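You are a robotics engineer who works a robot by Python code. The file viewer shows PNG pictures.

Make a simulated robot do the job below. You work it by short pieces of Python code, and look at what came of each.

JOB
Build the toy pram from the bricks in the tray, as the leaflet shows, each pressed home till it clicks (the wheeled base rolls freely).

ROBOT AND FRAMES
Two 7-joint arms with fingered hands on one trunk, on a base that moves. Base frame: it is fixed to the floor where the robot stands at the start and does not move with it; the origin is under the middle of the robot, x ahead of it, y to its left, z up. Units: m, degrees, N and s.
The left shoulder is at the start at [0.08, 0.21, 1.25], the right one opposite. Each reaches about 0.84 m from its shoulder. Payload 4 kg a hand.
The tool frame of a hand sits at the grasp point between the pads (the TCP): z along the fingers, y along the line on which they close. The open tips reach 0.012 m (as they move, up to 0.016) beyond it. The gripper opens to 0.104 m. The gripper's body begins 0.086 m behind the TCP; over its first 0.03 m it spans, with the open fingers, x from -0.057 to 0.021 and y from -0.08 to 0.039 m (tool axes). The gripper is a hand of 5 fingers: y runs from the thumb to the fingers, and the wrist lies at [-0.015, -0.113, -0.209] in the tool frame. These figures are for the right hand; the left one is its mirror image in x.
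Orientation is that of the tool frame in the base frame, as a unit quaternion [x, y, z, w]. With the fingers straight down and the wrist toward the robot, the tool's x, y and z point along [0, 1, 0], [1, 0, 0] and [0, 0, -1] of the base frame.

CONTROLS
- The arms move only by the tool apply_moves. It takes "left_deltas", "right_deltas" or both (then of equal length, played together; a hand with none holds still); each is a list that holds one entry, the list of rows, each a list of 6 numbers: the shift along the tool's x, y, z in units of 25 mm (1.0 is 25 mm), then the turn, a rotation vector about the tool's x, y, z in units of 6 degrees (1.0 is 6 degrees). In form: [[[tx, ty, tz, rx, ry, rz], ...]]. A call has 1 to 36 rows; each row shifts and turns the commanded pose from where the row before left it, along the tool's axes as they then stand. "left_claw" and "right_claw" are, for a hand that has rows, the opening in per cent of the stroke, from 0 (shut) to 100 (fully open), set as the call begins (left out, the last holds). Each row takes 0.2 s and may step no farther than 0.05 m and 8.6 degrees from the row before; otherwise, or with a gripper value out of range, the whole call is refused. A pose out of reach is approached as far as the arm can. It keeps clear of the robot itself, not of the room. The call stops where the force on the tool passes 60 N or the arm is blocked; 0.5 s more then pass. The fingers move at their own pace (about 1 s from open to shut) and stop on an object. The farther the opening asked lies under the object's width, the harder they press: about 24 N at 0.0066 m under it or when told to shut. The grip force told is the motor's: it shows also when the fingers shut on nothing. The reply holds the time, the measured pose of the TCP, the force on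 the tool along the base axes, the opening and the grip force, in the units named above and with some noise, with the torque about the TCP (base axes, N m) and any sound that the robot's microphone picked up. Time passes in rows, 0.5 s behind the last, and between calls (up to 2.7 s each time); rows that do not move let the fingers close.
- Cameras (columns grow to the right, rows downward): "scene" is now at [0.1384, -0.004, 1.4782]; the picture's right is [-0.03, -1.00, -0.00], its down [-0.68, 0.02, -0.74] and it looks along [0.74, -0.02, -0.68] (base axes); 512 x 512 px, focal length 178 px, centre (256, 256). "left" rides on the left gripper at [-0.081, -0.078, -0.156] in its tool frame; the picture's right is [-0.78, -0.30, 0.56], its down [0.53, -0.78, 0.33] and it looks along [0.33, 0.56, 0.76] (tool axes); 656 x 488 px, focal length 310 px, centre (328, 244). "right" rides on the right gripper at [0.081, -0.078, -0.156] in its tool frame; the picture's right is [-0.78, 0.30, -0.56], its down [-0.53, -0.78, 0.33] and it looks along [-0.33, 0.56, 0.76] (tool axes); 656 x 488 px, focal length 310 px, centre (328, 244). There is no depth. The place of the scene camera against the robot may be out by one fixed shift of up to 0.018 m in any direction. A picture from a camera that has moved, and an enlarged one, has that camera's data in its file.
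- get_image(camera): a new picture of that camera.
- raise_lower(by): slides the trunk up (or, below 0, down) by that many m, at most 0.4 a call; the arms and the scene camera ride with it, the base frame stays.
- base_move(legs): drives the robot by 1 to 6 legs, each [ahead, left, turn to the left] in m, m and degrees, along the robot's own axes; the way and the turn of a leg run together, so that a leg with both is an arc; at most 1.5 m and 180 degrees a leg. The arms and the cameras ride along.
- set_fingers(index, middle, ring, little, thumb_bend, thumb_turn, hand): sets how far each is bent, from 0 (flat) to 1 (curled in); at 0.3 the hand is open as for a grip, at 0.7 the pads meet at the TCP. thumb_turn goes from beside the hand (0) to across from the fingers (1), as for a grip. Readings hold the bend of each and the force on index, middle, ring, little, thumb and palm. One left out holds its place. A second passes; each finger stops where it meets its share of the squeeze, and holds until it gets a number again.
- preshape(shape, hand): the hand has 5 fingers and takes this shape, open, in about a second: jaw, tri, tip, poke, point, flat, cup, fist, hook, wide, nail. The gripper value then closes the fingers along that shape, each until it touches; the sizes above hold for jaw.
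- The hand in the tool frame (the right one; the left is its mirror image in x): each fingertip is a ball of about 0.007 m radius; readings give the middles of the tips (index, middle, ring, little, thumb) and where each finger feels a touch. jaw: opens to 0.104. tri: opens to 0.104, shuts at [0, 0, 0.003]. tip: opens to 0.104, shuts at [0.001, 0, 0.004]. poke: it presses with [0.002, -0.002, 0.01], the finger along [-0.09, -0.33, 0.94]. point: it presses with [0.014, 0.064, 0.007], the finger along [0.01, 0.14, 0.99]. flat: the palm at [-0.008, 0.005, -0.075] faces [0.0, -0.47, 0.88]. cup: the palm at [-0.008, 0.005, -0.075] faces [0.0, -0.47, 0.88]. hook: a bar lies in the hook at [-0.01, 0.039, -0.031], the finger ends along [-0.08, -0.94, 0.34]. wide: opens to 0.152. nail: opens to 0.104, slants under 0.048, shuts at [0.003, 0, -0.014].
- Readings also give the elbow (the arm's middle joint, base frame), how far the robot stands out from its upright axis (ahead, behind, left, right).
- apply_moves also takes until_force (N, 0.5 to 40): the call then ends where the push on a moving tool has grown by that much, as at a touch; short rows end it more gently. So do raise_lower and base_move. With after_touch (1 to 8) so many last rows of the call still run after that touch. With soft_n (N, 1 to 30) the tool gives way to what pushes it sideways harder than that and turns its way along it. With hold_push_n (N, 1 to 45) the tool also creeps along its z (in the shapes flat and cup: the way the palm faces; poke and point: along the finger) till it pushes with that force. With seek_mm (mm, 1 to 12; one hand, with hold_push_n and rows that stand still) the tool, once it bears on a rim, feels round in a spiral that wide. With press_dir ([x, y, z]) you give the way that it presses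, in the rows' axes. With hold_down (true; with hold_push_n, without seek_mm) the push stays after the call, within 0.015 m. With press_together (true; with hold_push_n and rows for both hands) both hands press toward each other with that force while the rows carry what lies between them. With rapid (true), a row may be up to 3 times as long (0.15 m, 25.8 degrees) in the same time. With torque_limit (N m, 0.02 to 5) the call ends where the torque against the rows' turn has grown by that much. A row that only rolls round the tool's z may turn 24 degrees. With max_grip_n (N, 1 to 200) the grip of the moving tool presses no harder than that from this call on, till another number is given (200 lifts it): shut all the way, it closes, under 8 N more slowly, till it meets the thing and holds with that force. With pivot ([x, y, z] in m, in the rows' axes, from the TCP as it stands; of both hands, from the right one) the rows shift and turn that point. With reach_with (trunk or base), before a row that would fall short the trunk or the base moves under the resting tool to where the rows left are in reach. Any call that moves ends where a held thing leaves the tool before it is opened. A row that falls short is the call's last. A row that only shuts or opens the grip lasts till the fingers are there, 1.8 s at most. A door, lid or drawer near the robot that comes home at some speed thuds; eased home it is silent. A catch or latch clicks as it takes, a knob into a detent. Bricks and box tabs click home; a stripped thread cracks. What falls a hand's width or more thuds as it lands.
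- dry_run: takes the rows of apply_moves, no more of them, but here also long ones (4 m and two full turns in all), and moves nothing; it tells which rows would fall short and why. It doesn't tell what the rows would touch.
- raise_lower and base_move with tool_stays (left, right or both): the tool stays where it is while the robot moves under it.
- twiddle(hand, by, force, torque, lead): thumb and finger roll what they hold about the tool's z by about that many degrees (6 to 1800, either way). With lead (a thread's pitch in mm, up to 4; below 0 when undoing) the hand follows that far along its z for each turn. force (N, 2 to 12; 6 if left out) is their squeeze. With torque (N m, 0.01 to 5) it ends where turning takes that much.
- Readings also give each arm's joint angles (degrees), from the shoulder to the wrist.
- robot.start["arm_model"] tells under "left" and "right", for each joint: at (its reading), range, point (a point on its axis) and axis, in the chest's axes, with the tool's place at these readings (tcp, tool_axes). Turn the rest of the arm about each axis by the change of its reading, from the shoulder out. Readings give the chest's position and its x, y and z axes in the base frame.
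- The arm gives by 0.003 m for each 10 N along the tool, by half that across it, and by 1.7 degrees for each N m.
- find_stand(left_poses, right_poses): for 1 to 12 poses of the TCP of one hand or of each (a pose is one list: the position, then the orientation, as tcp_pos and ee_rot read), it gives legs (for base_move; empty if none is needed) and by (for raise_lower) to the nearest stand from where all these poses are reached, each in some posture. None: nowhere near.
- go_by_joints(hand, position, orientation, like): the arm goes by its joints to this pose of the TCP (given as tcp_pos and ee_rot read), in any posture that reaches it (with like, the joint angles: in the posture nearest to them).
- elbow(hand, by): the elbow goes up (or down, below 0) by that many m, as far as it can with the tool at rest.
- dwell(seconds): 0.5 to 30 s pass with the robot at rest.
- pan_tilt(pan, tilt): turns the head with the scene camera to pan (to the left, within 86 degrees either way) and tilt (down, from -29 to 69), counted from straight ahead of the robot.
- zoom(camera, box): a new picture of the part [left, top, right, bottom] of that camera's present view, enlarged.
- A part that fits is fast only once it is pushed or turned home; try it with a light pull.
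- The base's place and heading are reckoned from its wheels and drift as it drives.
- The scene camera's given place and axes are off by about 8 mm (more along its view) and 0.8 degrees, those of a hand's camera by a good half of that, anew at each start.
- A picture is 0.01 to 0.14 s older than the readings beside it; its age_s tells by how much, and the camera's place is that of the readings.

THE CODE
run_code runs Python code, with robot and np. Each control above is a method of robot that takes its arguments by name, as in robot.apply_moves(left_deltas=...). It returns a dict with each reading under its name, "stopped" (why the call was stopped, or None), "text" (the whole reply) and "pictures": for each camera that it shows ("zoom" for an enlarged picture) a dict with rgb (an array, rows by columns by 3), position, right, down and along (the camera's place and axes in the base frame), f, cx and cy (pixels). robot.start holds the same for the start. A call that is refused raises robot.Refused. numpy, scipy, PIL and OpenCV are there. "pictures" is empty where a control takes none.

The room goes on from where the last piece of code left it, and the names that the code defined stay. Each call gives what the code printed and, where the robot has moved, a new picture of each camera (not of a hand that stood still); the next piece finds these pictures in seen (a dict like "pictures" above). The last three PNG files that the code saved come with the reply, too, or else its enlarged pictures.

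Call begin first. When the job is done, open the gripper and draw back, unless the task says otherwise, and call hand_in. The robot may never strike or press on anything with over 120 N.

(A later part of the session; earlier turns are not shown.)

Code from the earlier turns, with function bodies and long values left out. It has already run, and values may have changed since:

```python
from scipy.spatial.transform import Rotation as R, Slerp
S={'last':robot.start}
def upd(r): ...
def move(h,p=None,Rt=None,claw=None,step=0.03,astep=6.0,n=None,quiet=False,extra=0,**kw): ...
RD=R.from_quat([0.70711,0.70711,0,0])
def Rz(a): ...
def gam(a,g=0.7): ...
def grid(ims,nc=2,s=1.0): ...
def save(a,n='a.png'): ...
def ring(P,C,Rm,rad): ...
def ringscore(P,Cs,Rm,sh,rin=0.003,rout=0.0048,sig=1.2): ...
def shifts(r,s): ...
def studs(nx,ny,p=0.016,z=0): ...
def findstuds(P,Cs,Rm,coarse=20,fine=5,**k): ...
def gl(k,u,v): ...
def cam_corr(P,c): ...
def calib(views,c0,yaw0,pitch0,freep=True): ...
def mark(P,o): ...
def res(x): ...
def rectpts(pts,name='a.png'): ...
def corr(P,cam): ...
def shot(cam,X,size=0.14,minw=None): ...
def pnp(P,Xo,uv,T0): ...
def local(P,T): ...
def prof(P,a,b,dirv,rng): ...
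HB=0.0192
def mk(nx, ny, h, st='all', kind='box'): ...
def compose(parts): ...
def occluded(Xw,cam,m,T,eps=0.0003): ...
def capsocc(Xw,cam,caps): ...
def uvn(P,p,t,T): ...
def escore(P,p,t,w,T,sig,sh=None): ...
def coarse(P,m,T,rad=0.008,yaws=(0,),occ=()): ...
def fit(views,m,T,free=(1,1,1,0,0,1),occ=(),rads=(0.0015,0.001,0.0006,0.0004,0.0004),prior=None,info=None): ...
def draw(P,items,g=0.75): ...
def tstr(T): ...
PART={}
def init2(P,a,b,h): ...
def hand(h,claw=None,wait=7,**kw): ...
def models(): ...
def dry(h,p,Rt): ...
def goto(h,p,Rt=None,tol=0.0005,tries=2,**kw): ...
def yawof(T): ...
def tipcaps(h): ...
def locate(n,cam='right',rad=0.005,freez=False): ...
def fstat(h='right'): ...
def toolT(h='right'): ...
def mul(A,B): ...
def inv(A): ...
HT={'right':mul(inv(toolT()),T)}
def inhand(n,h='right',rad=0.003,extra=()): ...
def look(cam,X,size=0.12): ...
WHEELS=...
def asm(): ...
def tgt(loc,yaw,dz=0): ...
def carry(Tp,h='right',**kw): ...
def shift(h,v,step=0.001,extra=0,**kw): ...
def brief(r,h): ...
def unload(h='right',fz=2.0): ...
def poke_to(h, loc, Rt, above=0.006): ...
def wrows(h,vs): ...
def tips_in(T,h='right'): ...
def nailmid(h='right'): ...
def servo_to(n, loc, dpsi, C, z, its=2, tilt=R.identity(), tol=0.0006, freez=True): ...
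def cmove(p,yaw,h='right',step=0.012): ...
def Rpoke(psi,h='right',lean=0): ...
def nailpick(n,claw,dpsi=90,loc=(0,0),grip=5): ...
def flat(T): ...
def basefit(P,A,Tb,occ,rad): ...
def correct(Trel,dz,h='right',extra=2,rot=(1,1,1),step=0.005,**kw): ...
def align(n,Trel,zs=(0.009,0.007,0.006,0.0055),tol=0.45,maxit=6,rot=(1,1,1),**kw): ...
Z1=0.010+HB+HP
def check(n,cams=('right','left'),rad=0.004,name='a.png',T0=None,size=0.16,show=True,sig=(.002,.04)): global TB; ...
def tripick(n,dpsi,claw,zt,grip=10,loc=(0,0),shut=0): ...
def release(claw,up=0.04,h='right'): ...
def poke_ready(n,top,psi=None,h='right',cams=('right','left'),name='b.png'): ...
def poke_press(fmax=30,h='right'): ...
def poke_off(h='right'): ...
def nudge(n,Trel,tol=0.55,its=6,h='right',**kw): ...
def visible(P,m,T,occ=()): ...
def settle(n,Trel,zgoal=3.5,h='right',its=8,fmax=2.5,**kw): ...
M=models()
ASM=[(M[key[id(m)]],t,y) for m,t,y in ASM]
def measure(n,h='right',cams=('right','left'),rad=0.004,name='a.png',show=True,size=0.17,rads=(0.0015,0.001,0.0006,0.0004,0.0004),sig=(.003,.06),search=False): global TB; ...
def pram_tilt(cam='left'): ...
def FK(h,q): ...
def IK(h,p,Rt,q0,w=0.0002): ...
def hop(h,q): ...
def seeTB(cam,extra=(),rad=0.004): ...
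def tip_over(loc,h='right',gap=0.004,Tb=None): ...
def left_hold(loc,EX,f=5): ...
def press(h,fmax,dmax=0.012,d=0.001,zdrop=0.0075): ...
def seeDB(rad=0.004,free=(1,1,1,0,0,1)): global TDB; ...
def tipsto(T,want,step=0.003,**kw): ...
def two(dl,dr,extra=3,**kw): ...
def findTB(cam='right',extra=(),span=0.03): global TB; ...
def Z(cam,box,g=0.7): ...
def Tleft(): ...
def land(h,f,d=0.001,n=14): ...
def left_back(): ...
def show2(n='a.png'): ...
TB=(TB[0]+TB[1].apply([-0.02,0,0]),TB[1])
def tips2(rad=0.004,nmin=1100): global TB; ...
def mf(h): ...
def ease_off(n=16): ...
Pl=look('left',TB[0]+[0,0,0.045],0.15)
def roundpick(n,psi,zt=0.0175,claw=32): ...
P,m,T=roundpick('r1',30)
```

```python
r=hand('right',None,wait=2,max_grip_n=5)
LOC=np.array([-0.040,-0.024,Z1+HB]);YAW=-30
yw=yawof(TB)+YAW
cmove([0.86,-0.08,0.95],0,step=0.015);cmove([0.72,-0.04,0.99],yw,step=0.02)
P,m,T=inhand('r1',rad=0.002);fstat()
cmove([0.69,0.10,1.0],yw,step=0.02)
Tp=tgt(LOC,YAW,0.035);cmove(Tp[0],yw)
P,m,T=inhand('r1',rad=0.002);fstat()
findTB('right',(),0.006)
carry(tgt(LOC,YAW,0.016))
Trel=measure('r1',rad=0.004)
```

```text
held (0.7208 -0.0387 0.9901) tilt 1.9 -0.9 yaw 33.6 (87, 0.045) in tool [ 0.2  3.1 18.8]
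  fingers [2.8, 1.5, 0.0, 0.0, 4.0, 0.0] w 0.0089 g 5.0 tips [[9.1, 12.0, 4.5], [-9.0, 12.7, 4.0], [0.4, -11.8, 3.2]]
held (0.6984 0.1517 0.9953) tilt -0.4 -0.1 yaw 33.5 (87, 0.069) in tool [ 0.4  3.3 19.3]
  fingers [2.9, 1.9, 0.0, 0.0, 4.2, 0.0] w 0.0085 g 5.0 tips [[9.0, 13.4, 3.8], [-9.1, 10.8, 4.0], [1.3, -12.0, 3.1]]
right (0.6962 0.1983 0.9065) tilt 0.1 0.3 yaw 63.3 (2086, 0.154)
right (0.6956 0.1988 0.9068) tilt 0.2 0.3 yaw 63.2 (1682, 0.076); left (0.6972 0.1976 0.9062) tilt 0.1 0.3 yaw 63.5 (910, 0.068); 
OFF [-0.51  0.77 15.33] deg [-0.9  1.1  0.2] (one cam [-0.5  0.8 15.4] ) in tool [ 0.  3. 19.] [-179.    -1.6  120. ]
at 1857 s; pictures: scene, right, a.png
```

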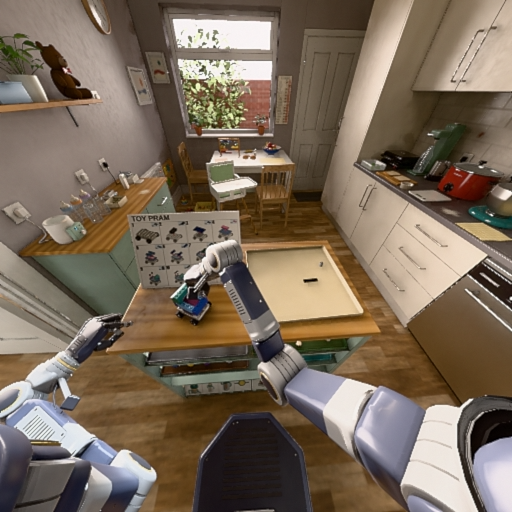

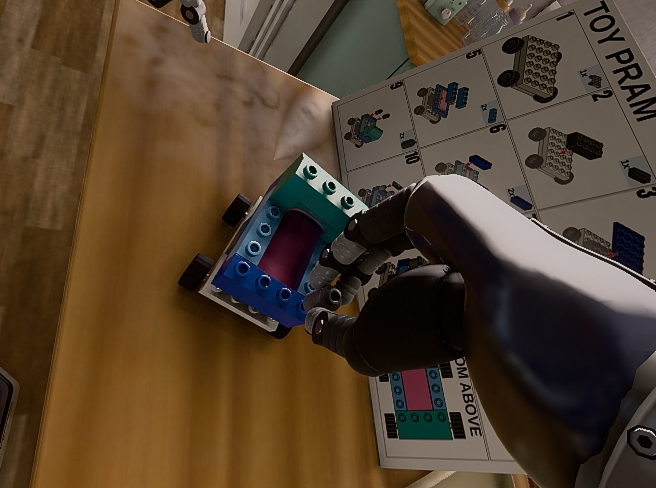

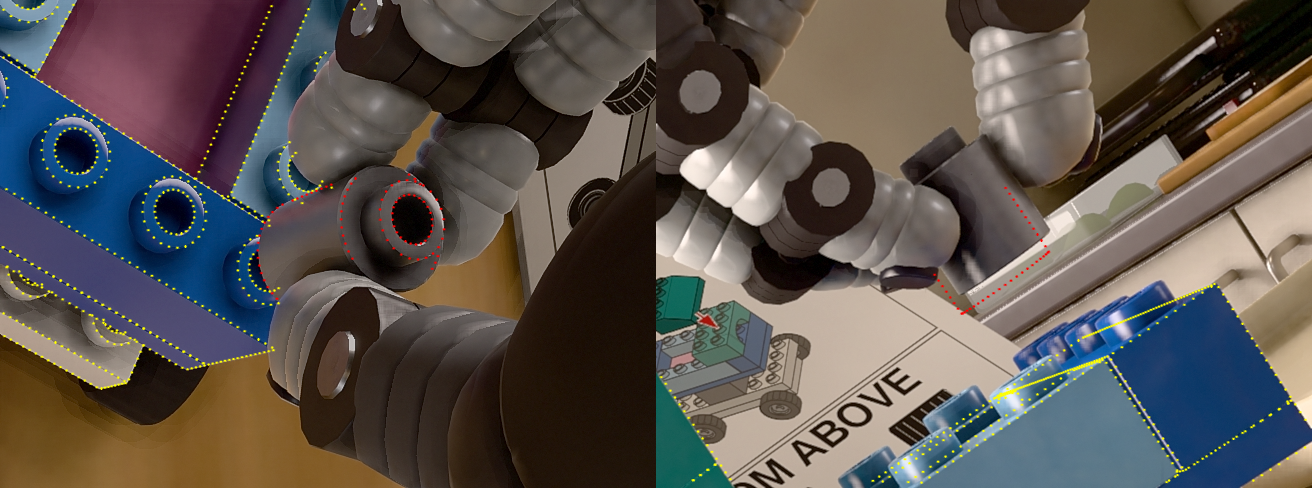

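```python
def rmeas(n,span=0.004,show=False,name='a.png'):
    Trel=measure(n,rad=0.002,show=False,sig=(.001,.04));V=S['views'];m=M['rnd'];A=asm();I=(np.zeros(3),R.identity())
    for Q in V:Q['caps']=[(C,r*0.75) for C,r in Q['caps']]
    d=V[0]['position']-Trel[0];d/=np.linalg.norm(d);sc=[]
    ss=np.arange(-span,span+1e-6,0.0003)
    for s in ss:
        T1=(Trel[0]+s*d,Trel[1]);sc.append(escore(V[1],*visible(V[1],m,T1,[(A,I)]),T1,1.5)[0])
    s=ss[int(np.argmax(sc))];T1=(Trel[0]+s*d,Trel[1])
    T1=fit(V,m,T1,(1,1,1,1,1,0),occ=[(A,I)],prior=[0.003]*3+[.1]*3,rads=(0.0007,0.0005,0.0004))
    HT['right']=mul(inv(S['Tt']),mul(TB,T1))
    print('  ROUND',((T1[0]-LOC)*1000).round(2),(T1[1]*Rz(-YAW)).as_rotvec(degrees=True).round(1),'ds',round(s*1000,1),S['fit'],'in tool',(HT['right'][0]*1000).round(1))
    if show: save(grid([draw(Q,[(m,T1),(A,I)]) for Q in V],2),name)
    return T1
Trel=rmeas('r1',0.005);Trel=rmeas('r1',0.002,show=True)
```

```text
OFF [-0.48  0.79 15.35] deg [-0.9  1.   0.2] (one cam [-0.5  0.8 15.5] ) in tool [ 0.1  3.  19. ] [-178.9   -1.5  120. ]
  ROUND [-1.72  1.87 17.86] [-1.7  0.9  0.2] ds 3.1 (150, 0.082) in tool [ 1.   1.7 16.4]
OFF [-1.61  1.82 17.82] deg [-1.8  0.7  0.2] (one cam [-1.6  1.8 17.8] ) in tool [ 1.   1.8 16.5] [-179.5   -0.8  120. ]
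  ROUND [-1.67  1.85 17.83] [-1.7  0.8  0.2] ds 0.1 (150, 0.086) in tool [ 1.   1.8 16.5]
at 1857 s; pictures: a.png
```

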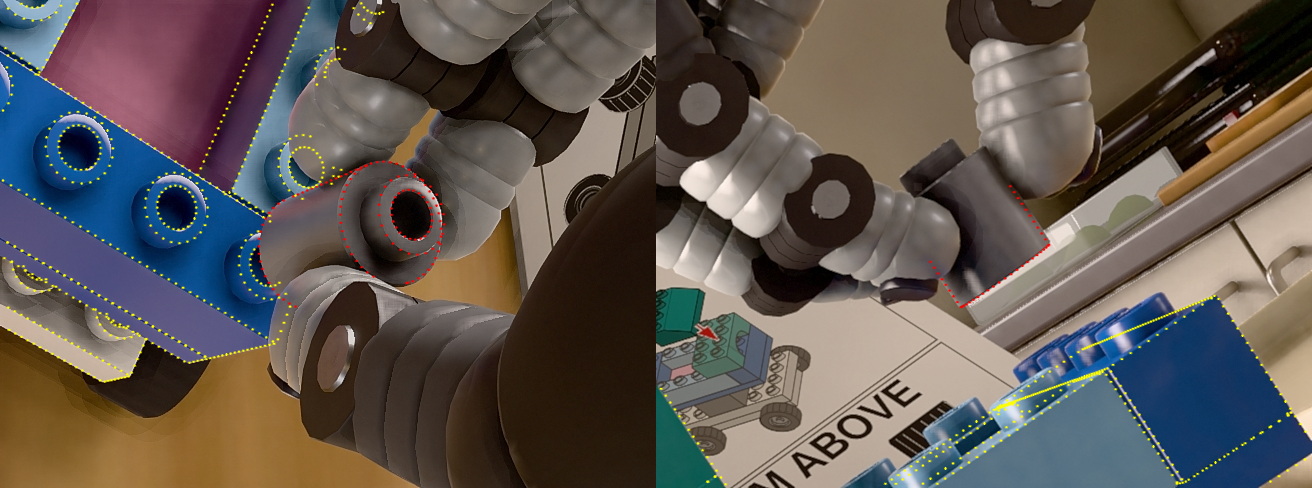

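```python
for z in (0.011,0.008,0.0065,0.006):
    correct(Trel,z,rot=(1,1,0));Trel=rmeas('r1',0.0015)
for i in range(4):
    e=LOC[:2]-Trel[0][:2]
    if np.abs(e).max()<0.00045:break
    shift('right',TB[1].apply(np.r_[e*0.5,0]),0.001,extra=3);Trel=rmeas('r1',0.001)
Trel=rmeas('r1',0.001,show=True);fstat()
```

```text
OFF [-0.25 -0.07 11.32] deg [-0.2 -0.2  0.2] (one cam [-0.3  0.  11.6] ) in tool [ 1.   1.9 16.6] [-179.4   -0.8  120. ]
  ROUND [-0.24 -0.09 11.31] [-0.1 -0.2  0.2] ds -0.0 (145, 0.085) in tool [ 1.   1.9 16.6]
OFF [ 0.42 -0.53  6.62] deg [ 0.1 -0.3  0.2] (one cam [ 0.2 -0.4  7. ] ) in tool [ 0.7  2.3 17.3] [-179.1   -0.9  120. ]
  ROUND [-0.05 -0.16  7.5 ] [-0.2 -0.1  0.2] ds 0.9 (161, 0.12) in tool [ 1.   1.8 16.5]
OFF [ 0.21 -0.25  7.12] deg [-0.1 -0.3  0.2] (one cam [ 0.3 -0.3  7. ] ) in tool [ 1.   1.9 16.7] [-179.3   -0.8  120. ]
  ROUND [ 0.37 -0.38  6.86] [-0.1 -0.3  0.2] ds -0.3 (160, 0.102) in tool [ 0.8  2.1 16.9]
OFF [ 0.57 -0.73  4.53] deg [0.4 0.4 0.2] (one cam [ 0.3 -0.6  4.8] ) in tool [ 0.4  2.7 18.1] [-179.    -0.8  120. ]
  ROUND [-0.05 -0.21  5.81] [0.1 0.3 0.2] ds 1.5 (164, 0.109) in tool [ 0.9  2.1 16.8]
OFF [ 0.26 -0.61  4.83] deg [0.4 1.  0.2] (one cam [ 0.3 -0.6  4.9] ) in tool [ 0.5  2.3 17.7] [-179.3   -1.3  120. ]
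  ROUND [ 0.35 -0.6   4.84] [0.4 0.8 0.2] ds 0.2 (153, 0.099) in tool [ 0.5  2.4 17.7]
  fingers [2.8, 2.0, 0.0, 0.1, 4.0, 0.0] w 0.0091 g 4.6 tips [[9.0, 13.4, 3.8], [-9.1, 10.8, 4.0], [1.3, -12.0, 3.1]]
at 1860 s; pictures: scene, right, a.png
```

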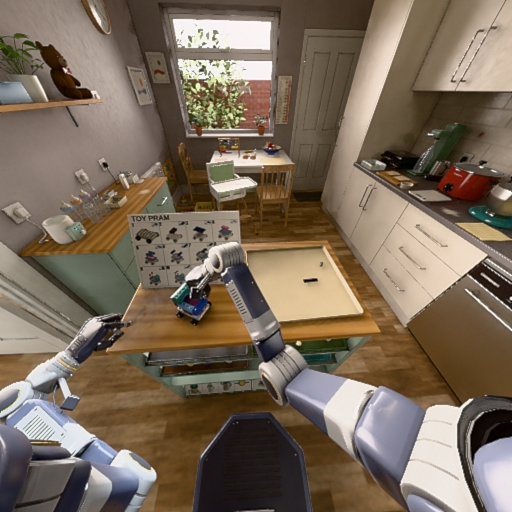

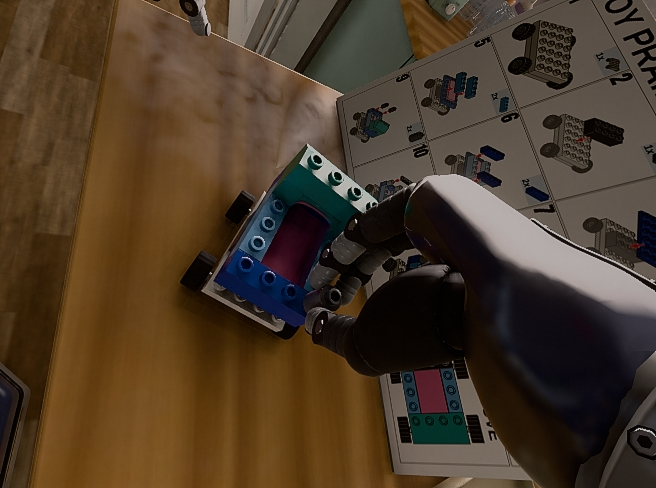

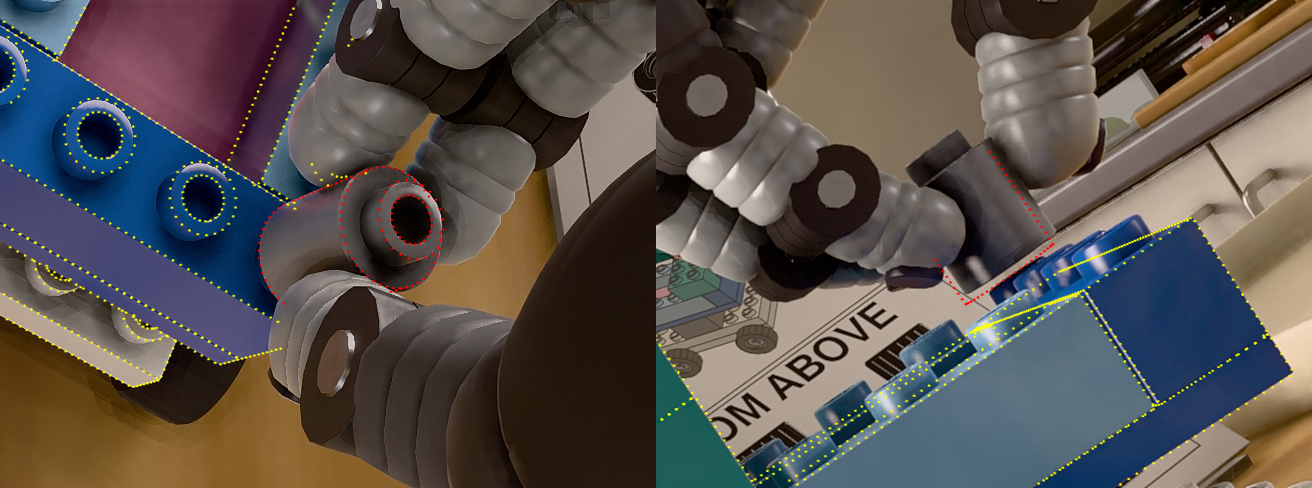

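```python
ZIN=0.0165
def rmeas2(n,show=False):
    Trel=measure(n,rad=0.002,show=False,cams=('right',),sig=(.0005,.03));V=S['views']
    d=V[0]['position']-Trel[0];d/=np.linalg.norm(d);dt=S['Tt'][1].inv().apply(TB[1].apply(d))
    s=(ZIN-HT['right'][0][2])/dt[2];T1=(Trel[0]+s*d,Trel[1]);HT['right']=mul(inv(S['Tt']),mul(TB,T1))
    print('  ROUND',((T1[0]-LOC)*1000).round(2),'F',mf('right').round(1),'tilt',TB[1].as_euler('xyz',degrees=True)[:2].round(1))
    return T1
def side(n,T1,name='a.png'):
    m=M[PART[n][0]];A=asm();Tl=seeTB('left',(),0.004);S['dTBleft']=Tl[0]-TB[0]
    Pl=look('left',mul(Tl,T1)[0]+[0,0,0.005],0.07 if m['a']<0.02 else 0.1);Pr=look('right',mul(TB,T1)[0]+[0,0,0.005],0.07 if m['a']<0.02 else 0.1)
    save(grid([draw(Pr,[(m,mul(TB,T1)),(A,TB)]),draw(Pl,[(m,mul(Tl,T1)),(A,Tl)])],2),name)
Trel=rmeas2('r1')
for i in range(8):
    off=(Trel[0]-LOC)*1000
    if off[2]<3.3 or mf('right')[2]>1.3 or np.abs(off[:2]).max()>1.5:break
    r=shift('right',TB[1].apply(np.r_[-off[:2]*0.0004,-0.0007 if np.abs(off[:2]).max()<0.6 or off[2]>5.5 else 0]),0.001,extra=3)
    if 'heard' in r['text']:brief(r,'right');break
    Trel=rmeas2('r1')
side('r1',Trel)
```

```text
OFF [ 0.44 -0.64  4.74] deg [0.3 0.8 0.2] (one cam [ 0.4 -0.6  4.7] ) in tool [ 0.5  2.5 17.8] [-179.3   -1.1  120. ]
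  ROUND [-0.16 -0.03  6.03] F [0.1 0.  0.4] tilt [0.1 0.3]
OFF [-0.13 -0.13  5.18] deg [0.1 0.4 0.2] (one cam [-0.1 -0.1  5.2] ) in tool [ 0.9  2.  16.7] [-179.3   -0.8  120. ]
  ROUND [-0.24 -0.02  5.42] F [0.2 0.2 0. ] tilt [0.2 0.3]
OFF [ 0.01 -0.16  4.14] deg [0.2 0.5 0.2] (one cam [ 0.  -0.2  4.1] ) in tool [ 0.9  1.9 16.7] [-179.3   -0.9  120. ]
  ROUND [-0.1  -0.06  4.37] F [-0.1  0.2  0. ] tilt [0.2 0.3]
OFF [0.19 0.18 3.57] deg [0.5 0.3 0.1] (one cam [0.2 0.2 3.6] ) in tool [ 1.1  2.  16.6] [-178.9   -0.8  120. ]
  ROUND [0.15 0.23 3.66] F [0.1 0.1 0.5] tilt [0.2 0.3]
OFF [0.22 0.1  3.43] deg [1.4 1.2 0.1] (one cam [0.2 0.1 3.4] ) in tool [ 0.9  1.9 16.7] [-178.6   -2.1  120. ]
  ROUND [0.15 0.18 3.58] F [-0.4  0.2  0.4] tilt [0.2 0.3]
OFF [ 0.27 -0.03  2.76] deg [1.4 2.4 0.1] (one cam [ 0.3 -0.   2.8] ) in tool [ 0.7  1.7 16.4] [-179.2   -3.1  120. ]
  ROUND [ 0.32 -0.08  2.65] F [-0.3  0.2  1.8] tilt [0.2 0.3]
at 1865 s; pictures: scene, right, a.png
```

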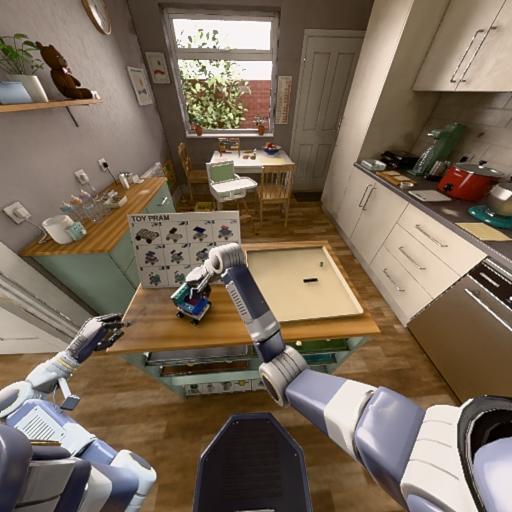

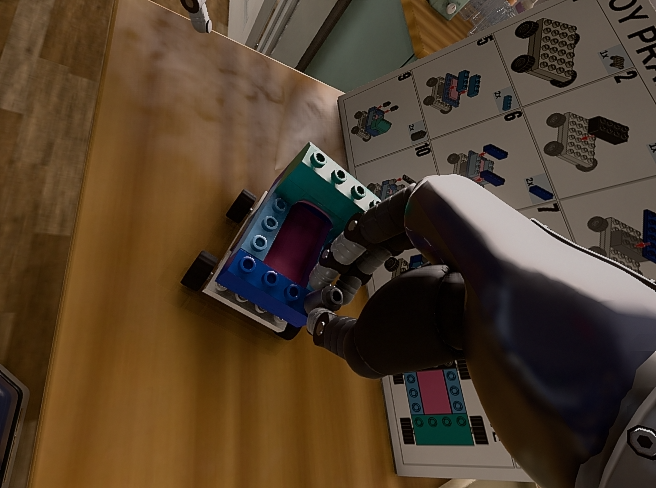

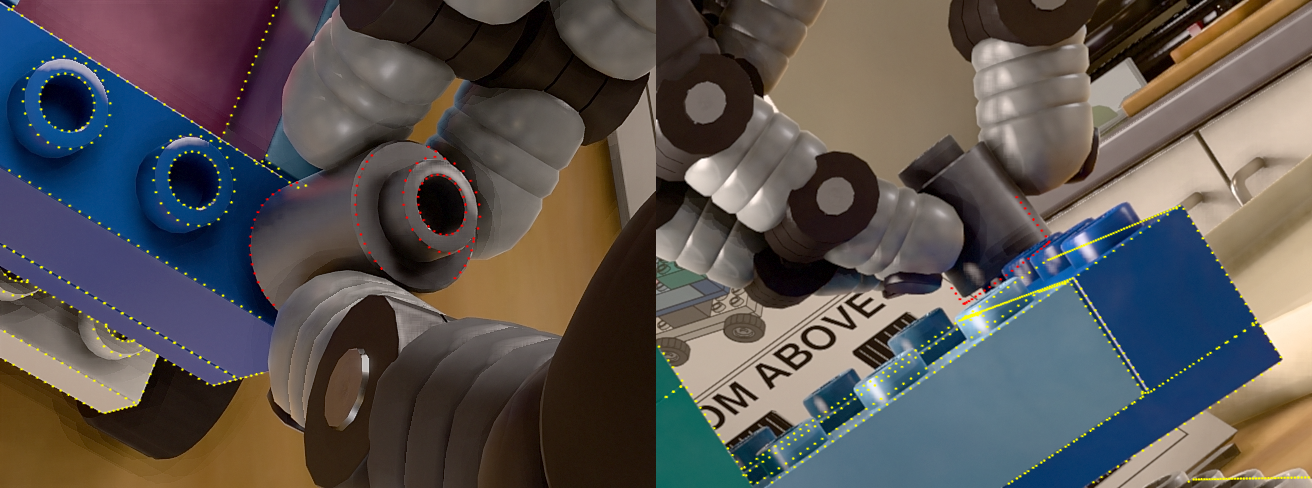

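```python
def rpress(n,fmax=5,its=10):
    S['click']=False
    for i in range(its):
        F=mf('right')
        r=shift('right',np.r_[np.clip(F[:2]*0.0003,-0.0004,0.0004),-0.0007],0.001,extra=3)
        if 'heard' in r['text']:brief(r,'right');S['click']='click' in r['text'];break
        Trel=rmeas2(n)
        rv=(Trel[1]*Rz(-YAW)).as_rotvec(degrees=True)
        if mf('right')[2]>fmax or np.abs(rv[:2]).max()>7 or (Trel[0]-LOC)[2]<-0.002 or abs(TB[1].as_euler('xyz',degrees=True)[1])>1.5:break
    return rmeas2(n)
Trel=rpress('r1');fstat();side('r1',Trel)
```

```text
OFF [ 0.22 -0.03  2.61] deg [0.6 1.4 0.1] (one cam [ 0.2 -0.   2.6] ) in tool [ 0.7  1.9 16.6] [-179.4   -1.8  120. ]
  ROUND [0.16 0.04 2.76] F [-0.3  0.   2.3] tilt [0.2 0.4]
OFF [ 0.27 -0.08  2.35] deg [-0.1  0.7  0.1] (one cam [ 0.3 -0.1  2.4] ) in tool [ 0.6  2.  16.6] [-179.6   -0.9  120. ]
  ROUND [ 0.21 -0.03  2.47] F [0.3 0.1 3.2] tilt [0.2 0.3]
OFF [ 0.45 -0.17  2.14] deg [-0.   0.5  0.1] (one cam [ 0.4 -0.2  2.1] ) in tool [ 0.5  2.1 16.8] [-179.5   -0.8  120. ]
  ROUND [ 0.31 -0.03  2.43] F [0.3 0.  3.3] tilt [0.2 0.3]
OFF [ 0.54 -0.23  0.45] deg [1.6 0.4 0.1] (one cam [ 0.5 -0.2  0.4] ) in tool [ 0.9  2.3 16.9] [-178.    -1.5  120. ]
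  ROUND [ 0.34 -0.02  0.88] F [-0.3  0.2  3.2] tilt [0.2 0.2]
OFF [ 0.42 -0.16  0.43] deg [0.8 0.2 0.1] (one cam [ 0.4 -0.2  0.4] ) in tool [ 0.8  2.2 16.7] [-178.6   -1.   120. ]
  ROUND [ 0.31 -0.04  0.67] F [-0.4  0.2  3.9] tilt [0.2 0.2]
right t 1869.9 pos [0.7002, 0.1487, 0.9774] F [0.0, 0.3, 4.9] w 0.0092 g 5.5 stop: 
   ! heard: click
OFF [-0.15 -0.28 -0.68] deg [0.3 0.9 0.1] (one cam [-0.1 -0.3 -0.7] ) in tool [ 0.5  1.8 16.8] [-179.4   -1.4  120. ]
  ROUND [-0.28 -0.14 -0.39] F [ 0.  -0.3  3.9] tilt [0.2 0.3]
  fingers [3.3, 2.0, 0.0, 0.0, 4.5, 0.0] w 0.0092 g 5.5 tips [[8.9, 12.0, 4.5], [-8.9, 10.3, 3.0], [0.9, -11.6, 3.2]]
at 1870 s; pictures: scene, right, a.png
```

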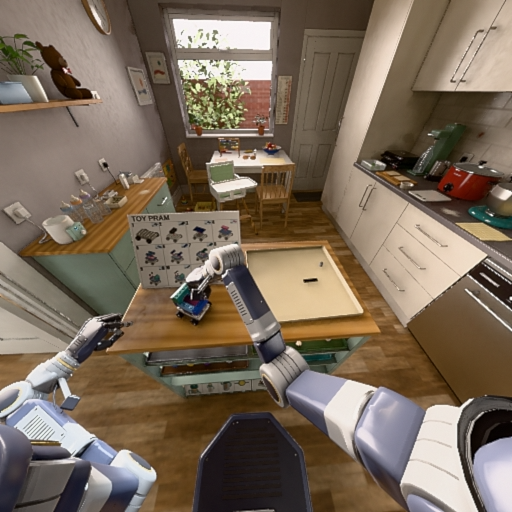

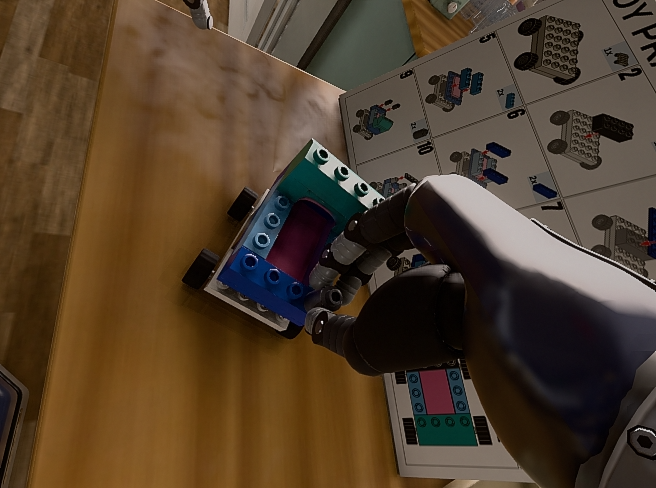

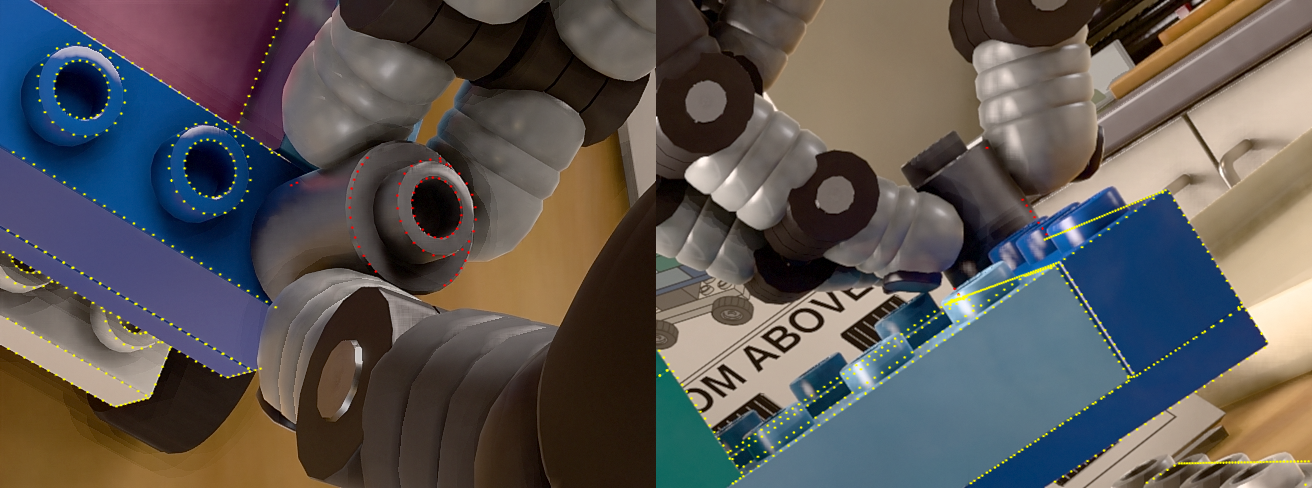

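```python
r=shift('right',[0,0,0.0012],0.001,extra=2);brief(r,'right')
r=hand('right',20,wait=7);fstat()
r=shift('right',[0,0,0.035],0.004,extra=1)
findTB('right',(),0.009)
Tq=check('r1',rad=0.002,T0=(LOC+[0,0,0.0],Rz(YAW)),size=0.12,name='b.png')
ASM.append((M['rnd'],(-0.04,-0.024,Z1+HB),0))
move('right',[0.70,0.0,1.02],Rz(35)*RD,quiet=True)
T=PART['r2'][1];print(dry('right',T[0]+[0,0,0.02],Rz(10)*RD))
move('right',T[0]+[0,0,0.07],Rz(10)*RD,claw=32,max_grip_n=12,extra=4,quiet=True)
P,m,T=locate('r2',rad=0.008);save(draw(P,[(m,T)]))
```

```text
right t 1870.8 pos [0.7002, 0.1486, 0.9776] F [-0.5, 0.0, 3.0] w 0.0092 g 4.4 stop: 
  fingers [0.1, 0.0, 0.0, 0.0, 0.0, 0.0] w 0.0202 g 0.0 tips [[8.9, 16.2, 4.0], [-9.4, 18.2, 4.1], [1.5, -18.8, 3.4]]
right (0.6990 0.2024 0.9073) tilt 0.1 0.2 yaw 63.3 (1866, 0.151)
right (0.6989 0.2023 0.9075) tilt 0.1 0.2 yaw 63.3 (1501, 0.106); left (0.6985 0.2010 0.9063) tilt 0.0 0.3 yaw 64.1 (939, 0.076); 
OFF mm [-0.55  0.95  1.87] deg [-0.2 -0.3  0. ] (117, 0.069)
every row is in reach
r2 (0.9109 -0.3478 0.8890) tilt 0.0 0.0 yaw -44.1 (143, 0.099)
at 1882 s; pictures: scene, right, b.png, a.png
```

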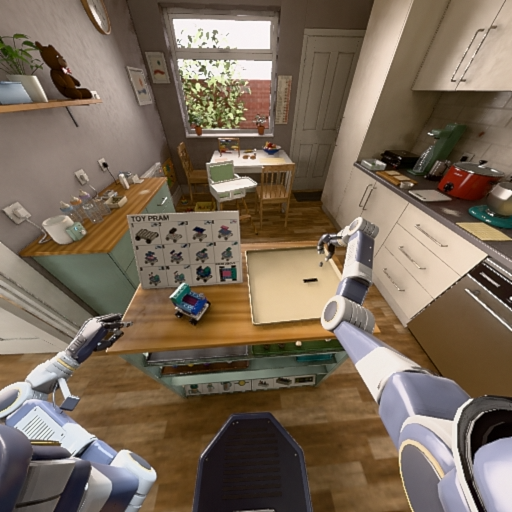

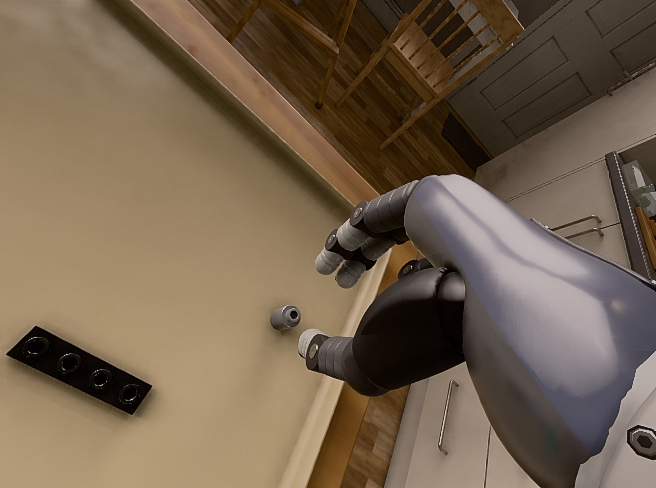

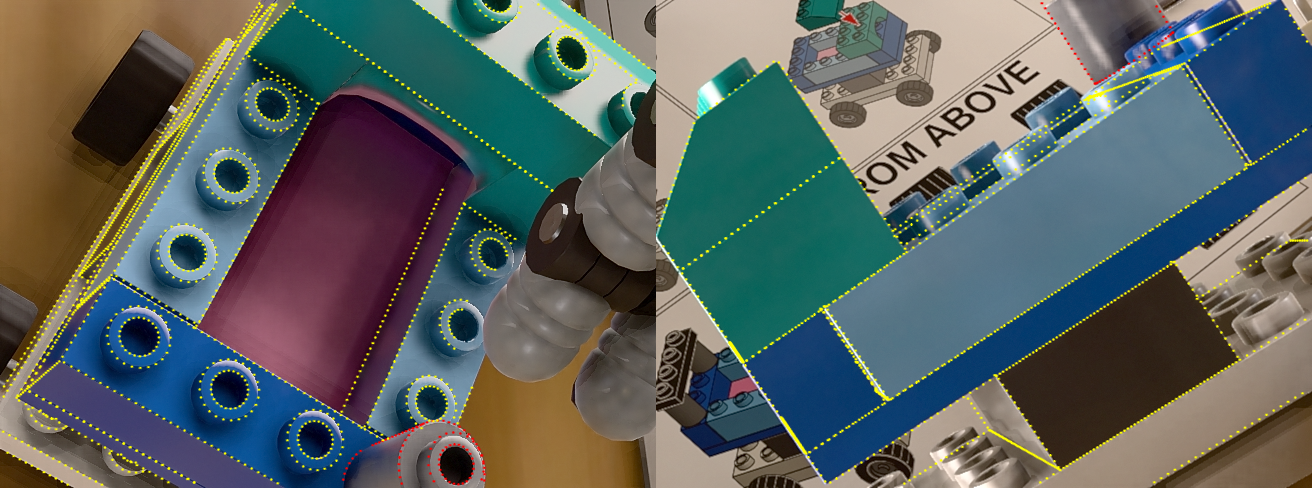

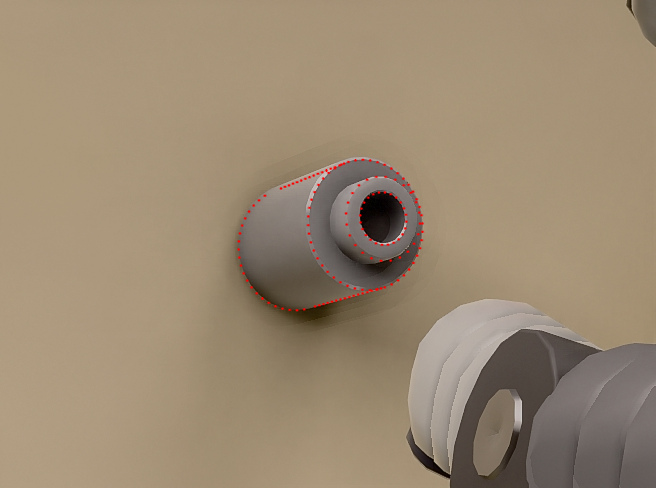

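```python
Tl=seeTB('left',(),0.004);Pl=look('left',Tl[0]+Tl[1].apply([-0.04,-0.024,Z1+HB+0.008]),0.06)
save(grid([draw(Pl,[(asm(),Tl)]),gam(Pl['rgb'],0.7)],2),'b.png')
PART['r2']=('rnd',(PART['r2'][1][0],Rz(0)))
P,m,T=roundpick('r2',10,zt=0.018);save(draw(P,[(m,T)]))
r=hand('right',None,wait=2,max_grip_n=5)
```

```text
r2 (0.9109 -0.3478 0.8890) tilt 0.0 0.0 yaw 0.0 (145, 0.099)
  err [  1.1  -0.5 -28.9]
r2 (0.9118 -0.3474 0.8890) tilt 0.0 0.0 yaw 0.0 (148, 0.095)
  err [ 2.1 -1.1 -0.9]
r2 (0.9118 -0.3494 0.8890) tilt 0.0 0.0 yaw 0.0 (148, 0.1)
  err [-0.3  0.1  0.6]
r2 (0.9118 -0.3494 0.8890) tilt 0.0 0.0 yaw 0.0 (146, 0.093)
  err [-0.3  0.2 -9.4]
r2 (0.9106 -0.3478 0.8890) tilt 0.0 0.0 yaw 0.0 (147, 0.096)
  err [-0.9  1.1  0.5]
r2 (0.9103 -0.3491 0.8890) tilt 0.0 0.0 yaw 0.0 (137, 0.125)
  err [ 0.7 -1.3 -0.8]
right t 1887.2 pos [0.9114, -0.3475, 0.9098] F [-0.2, -0.2, 0.6] w 0.0313 g 0.1 stop: 
r2 (0.9101 -0.3492 0.8890) tilt 0.0 0.0 yaw 0.0 (146, 0.107)
part in tool [-0.9 -0.4 20.7]
r2 (0.9098 -0.3490 0.8890) tilt 0.0 0.0 yaw 0.0 (149, 0.123)
part in tool [-0.7 -0.8 18.8]
  fingers [0.7, 2.9, 0.1, 0.0, 3.3, 0.0] w 0.0092 g 3.1 tips [[8.4, 12.2, 3.8], [-7.7, 11.2, 5.0], [-0.8, -12.9, 2.6]]
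  fingers [0.8, 3.1, 0.0, 0.1, 3.9, 0.0] w 0.0093 g 4.2 tips [[8.4, 12.2, 3.8], [-9.3, 11.1, 3.2], [-0.8, -12.9, 2.6]]
r2 (0.9116 -0.3483 0.8890) tilt 0.0 0.0 yaw 0.0 (99, 0.109)
[[  9.7  10.6  14.5]
 [ 11.6  -7.   15.1]
 [-13.5  -2.7  15.7]]
right t 1893.1 pos [0.9128, -0.3467, 0.9196] F [-0.2, 0.8, 0.4] w 0.0092 g 3.9 stop: 
held (0.9131 -0.3488 0.8978) tilt 1.8 2.0 yaw 0.0 (94, 0.072) in tool [-1.4  1.9 21.4]
at 1894 s; pictures: scene, right, b.png, a.png
```

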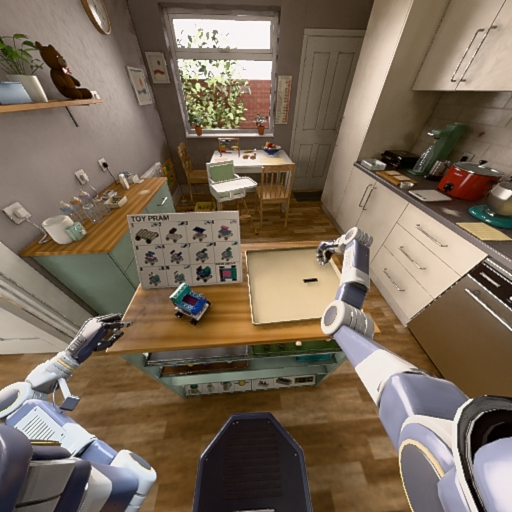

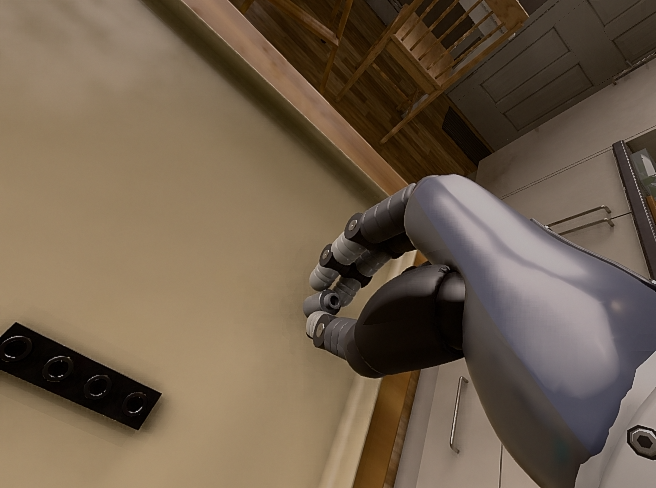

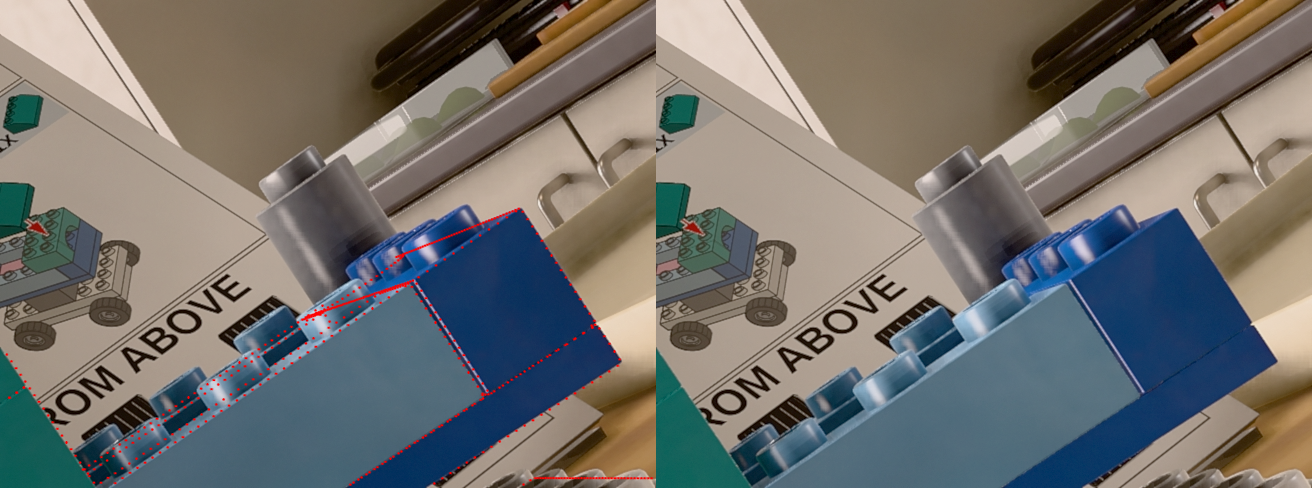

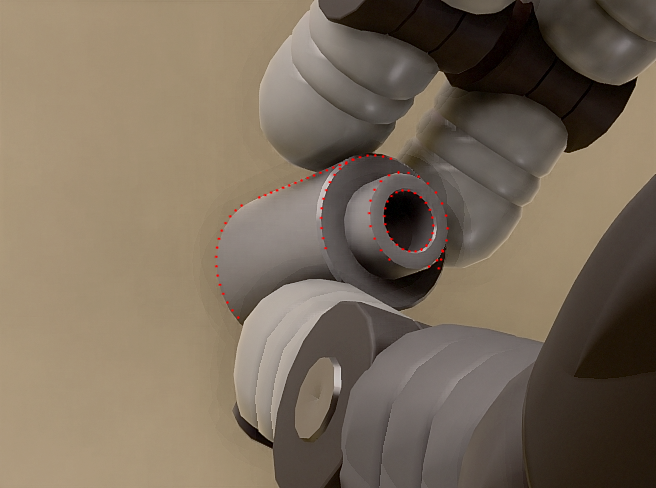

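```python
A0=compose(ASM[:-1]);A0['boxes']+=WHEELS
Tl=seeTB('left',(),0.004);Pl=look('left',Tl[0]+Tl[1].apply([-0.04,-0.024,Z1+HB+0.008]),0.08)
Tl=fit([Pl],A0,Tl,(1,1,1,0,0,0),rads=(0.0005,0.0004),prior=[.001]*3+[1]*3);Q=local(Pl,Tl);Q['caps']=[]
I_=(np.zeros(3),R.identity())
Tq=fit([Q],M['rnd'],(np.array([-0.04,-0.024,Z1+HB+0.0008]),Rz(0)),(1,0,1,0,0,0),occ=[(A0,I_)]);print('r1',((Tq[0]-[-0.04,-0.024,Z1+HB])*1000).round(2),S['fit'])
r=hand('right',0,wait=4,max_grip_n=5);fstat()
LOC=np.array([-0.040,0.024,Z1+HB]);YAW=-10
yw=yawof(TB)+YAW
cmove([0.90,-0.34,0.95],0,step=0.015);cmove([0.74,-0.10,0.99],yw-15,step=0.02)
P,m,T=inhand('r2',rad=0.002);fstat()
cmove([0.66,0.10,1.01],yw,step=0.02)
Tp=tgt(LOC,YAW,0.04);cmove(Tp[0],yw)
P,m,T=inhand('r2',rad=0.002);fstat()
findTB('right',(),0.006)
carry(tgt(LOC,YAW,0.016))
Trel=rmeas('r2',0.005);Trel=rmeas('r2',0.002,show=True)
```

```text
r1 [-0.68  0.    0.82] (40, 0.128)
  fingers [0.7, 3.5, 0.1, 0.0, 4.1, 0.1] w 0.0096 g 4.7 tips [[8.4, 12.2, 3.8], [-9.3, 11.1, 3.2], [-0.6, -12.8, 3.0]]
held (0.7379 -0.0990 0.9872) tilt -0.4 -0.5 yaw 38.6 (82, 0.042) in tool [-1.3  1.6 20.9]
  fingers [0.7, 3.5, 0.1, 0.0, 4.1, 0.1] w 0.0079 g 4.4 tips [[8.4, 12.2, 3.8], [-8.9, 10.8, 4.7], [-1.3, -13.5, 2.9]]
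held (0.6556 0.1782 1.0030) tilt -0.5 -0.5 yaw 53.6 (88, 0.07) in tool [-1.2  1.6 20.6]
  fingers [0.7, 4.4, 0.0, 0.0, 4.6, 0.0] w 0.0087 g 5.0 tips [[8.4, 12.2, 3.8], [-8.9, 9.7, 4.1], [-1.3, -13.5, 2.9]]
right (0.6971 0.2016 0.9068) tilt 0.1 0.3 yaw 63.3 (1531, 0.143)
OFF [-1.52  3.2  14.66] deg [0.1 0.6 0.2] (one cam [-1.6  3.1 14.6] ) in tool [-1.3  1.5 20.8] [-179.    -1.4   99.6]
  ROUND [-2.62  4.36 17.39] [-0.8 -0.   0.2] ds 3.1 (168, 0.129) in tool [-0.2  0.4 18. ]
OFF [-2.66  4.37 17.39] deg [-0.7 -0.   0.2] (one cam [-2.2  4.  16.6] ) in tool [-0.2  0.4 18.1] [-179.7   -0.6   99.6]
  ROUND [-2.66  4.31 17.35] [-0.6  0.1  0.2] ds 0.1 (171, 0.113) in tool [-0.3  0.4 18.1]
at 1907 s; pictures: scene, right, a.png
```

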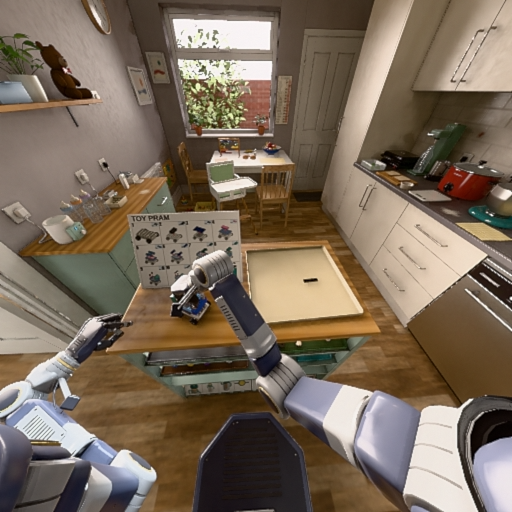

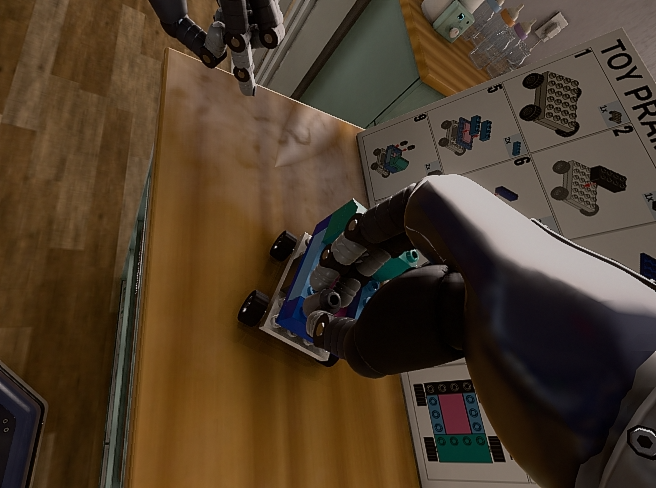

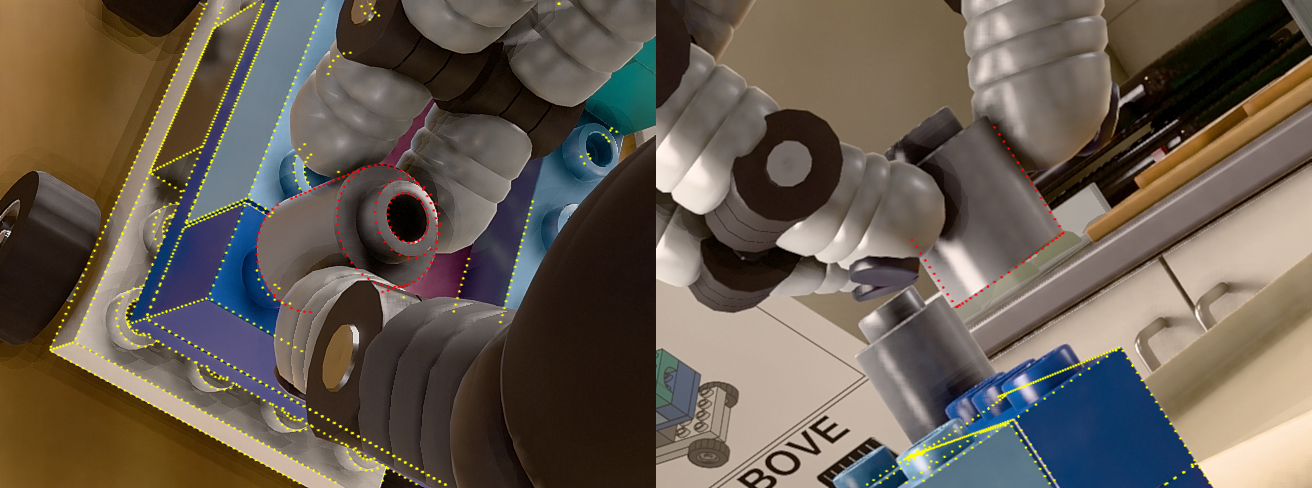

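```python
ZIN=0.0181
for z in (0.012,0.008,0.0065):
    correct(Trel,z,rot=(1,1,0));Trel=rmeas2('r2')
Trel=rmeas('r2',0.0012)
Trel=rmeas2('r2')
for i in range(10):
    off=(Trel[0]-LOC)*1000
    if off[2]<3.3 or mf('right')[2]>1.3 or np.abs(off[:2]).max()>2:break
    r=shift('right',TB[1].apply(np.r_[-off[:2]*0.00045,-0.0007 if np.abs(off[:2]).max()<0.6 or off[2]>6 else 0]),0.001,extra=3)
    if 'heard' in r['text']:brief(r,'right');break
    Trel=rmeas2('r2')
side('r2',Trel);fstat()
```

```text
OFF [ 1.11 -1.24 12.09] deg [-0.3 -0.6  0.3] (one cam [ 1.1 -1.2 12.1] ) in tool [-0.2  0.7 18.3] [-179.6   -0.5   99.6]
  ROUND [ 1.02 -1.14 12.3 ] F [0.6 0.  0.1] tilt [0.1 0.4]
OFF [ 0.6  -0.18  8.68] deg [ 0.1 -0.1  0.3] (one cam [ 0.6 -0.2  8.7] ) in tool [-0.1  0.6 18.2] [-179.7   -0.6   99.6]
  ROUND [ 0.57 -0.15  8.75] F [-0.1 -0.3 -0.3] tilt [0.1 0.4]
OFF [ 0.31 -0.45  5.96] deg [ 0.2 -0.1  0.3] (one cam [ 0.3 -0.5  6. ] ) in tool [-0.1  0.7 18.4] [-179.5   -0.6   99.6]
  ROUND [ 0.17 -0.31  6.26] F [ 0.  -0.2  0. ] tilt [0.1 0.3]
OFF [ 0.49 -0.6   5.66] deg [ 0.3 -0.1  0.3] (one cam [ 0.7 -0.8  5.3] ) in tool [-0.3  0.8 18.7] [-179.4   -0.6   99.6]
  ROUND [ 0.06 -0.33  6.36] [0.1 0.3 0.3] ds 0.6 (159, 0.099) in tool [ 0.   0.4 18. ]
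OFF [ 0.31 -0.44  6.03] deg [ 0.2 -0.   0.3] (one cam [ 0.3 -0.4  6. ] ) in tool [-0.1  0.6 18.3] [-179.5   -0.6   99.6]
  ROUND [ 0.22 -0.35  6.22] F [ 0.  -0.2  0. ] tilt [0.1 0.3]
OFF [ 0.32 -0.31  5.99] deg [ 0.2 -0.1  0.3] (one cam [ 0.3 -0.3  6. ] ) in tool [-0.1  0.7 18.4] [-179.6   -0.6   99.6]
  ROUND [ 0.19 -0.17  6.29] F [-0.1 -0.2 -0.4] tilt [0.1 0.3]
OFF [-0.79  0.14  4.92] deg [ 0.2 -0.2  0.3] (one cam [-0.8  0.1  4.9] ) in tool [-0.1  0.7 18.4] [-179.5   -0.6   99.6]
  ROUND [-0.94  0.29  5.24] F [-0.1  0.1  0.2] tilt [0.2 0.2]
OFF [-0.77  0.12  4.87] deg [ 0.2 -0.1  0.3] (one cam [-0.8  0.1  4.9] ) in tool [-0.1  0.7 18.4] [-179.5   -0.6   99.6]
  ROUND [-0.91  0.26  5.17] F [ 0.  -0.1 -0.1] tilt [0.2 0.2]
OFF [0.31 0.06 4.31] deg [2.3 1.6 0.3] (one cam [0.3 0.1 4.3] ) in tool [ 0.2  0.4 18.5] [-177.8   -2.7   99.6]
  ROUND [0.15 0.23 4.66] F [-0.4 -0.2 -0.2] tilt [0.1 0.3]
OFF [0.28 0.13 4.63] deg [2.7 2.2 0.3] (one cam [0.3 0.1 4.6] ) in tool [ 0.3  0.3 18.5] [-177.4   -3.3   99.6]
  ROUND [0.12 0.3  4.98] F [-0.2 -0.3 -0.1] tilt [0.1 0.3]
OFF [0.54 0.56 4.21] deg [0.9 1.4 0.2] (one cam [0.5 0.6 4.2] ) in tool [-0.1  0.4 17.9] [-179.1   -2.1   99.7]
  ROUND [0.61 0.48 4.05] F [ 0.6 -0.  -0.1] tilt [0.2 0.2]
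OFF [-0.28  0.05  4.14] deg [0.9 1.3 0.2] (one cam [-0.3  0.1  4.1] ) in tool [-0.3  0.6 18.3] [-179.1   -2.1   99.7]
  ROUND [-0.38  0.16  4.36] F [-0.1 -0.2  0.4] tilt [0.1 0.3]
OFF [0.06 0.12 3.5 ] deg [1.3 1.3 0.3] (one cam [0.1 0.1 3.5] ) in tool [-0.2  0.6 18.3] [-178.7   -2.2   99.6]
  ROUND [-0.05  0.23  3.73] F [-0.   0.4  0.2] tilt [0.1 0.2]
OFF [0.23 0.04 3.1 ] deg [1.2 1.3 0.2] (one cam [0.2 0.  3.1] ) in tool [-0.3  0.7 18.3] [-178.8   -2.1   99.6]
  ROUND [0.13 0.15 3.32] F [-0.  0.  1.] tilt [0.1 0.1]
OFF [ 0.37 -0.02  2.52] deg [1.5 1.5 0.2] (one cam [ 0.4 -0.   2.5] ) in tool [ 0.1  0.4 18.3] [-178.5   -2.3   99.6]
  ROUND [0.27 0.08 2.73] F [-0.4  0.2  2.1] tilt [0.2 0.1]
  fingers [1.0, 4.5, 0.0, 0.0, 4.7, 0.0] w 0.0084 g 4.6 tips [[9.4, 11.8, 3.7], [-8.9, 10.0, 3.8], [-0.8, -12.4, 2.7]]
at 1919 s; pictures: scene, right, a.png
```

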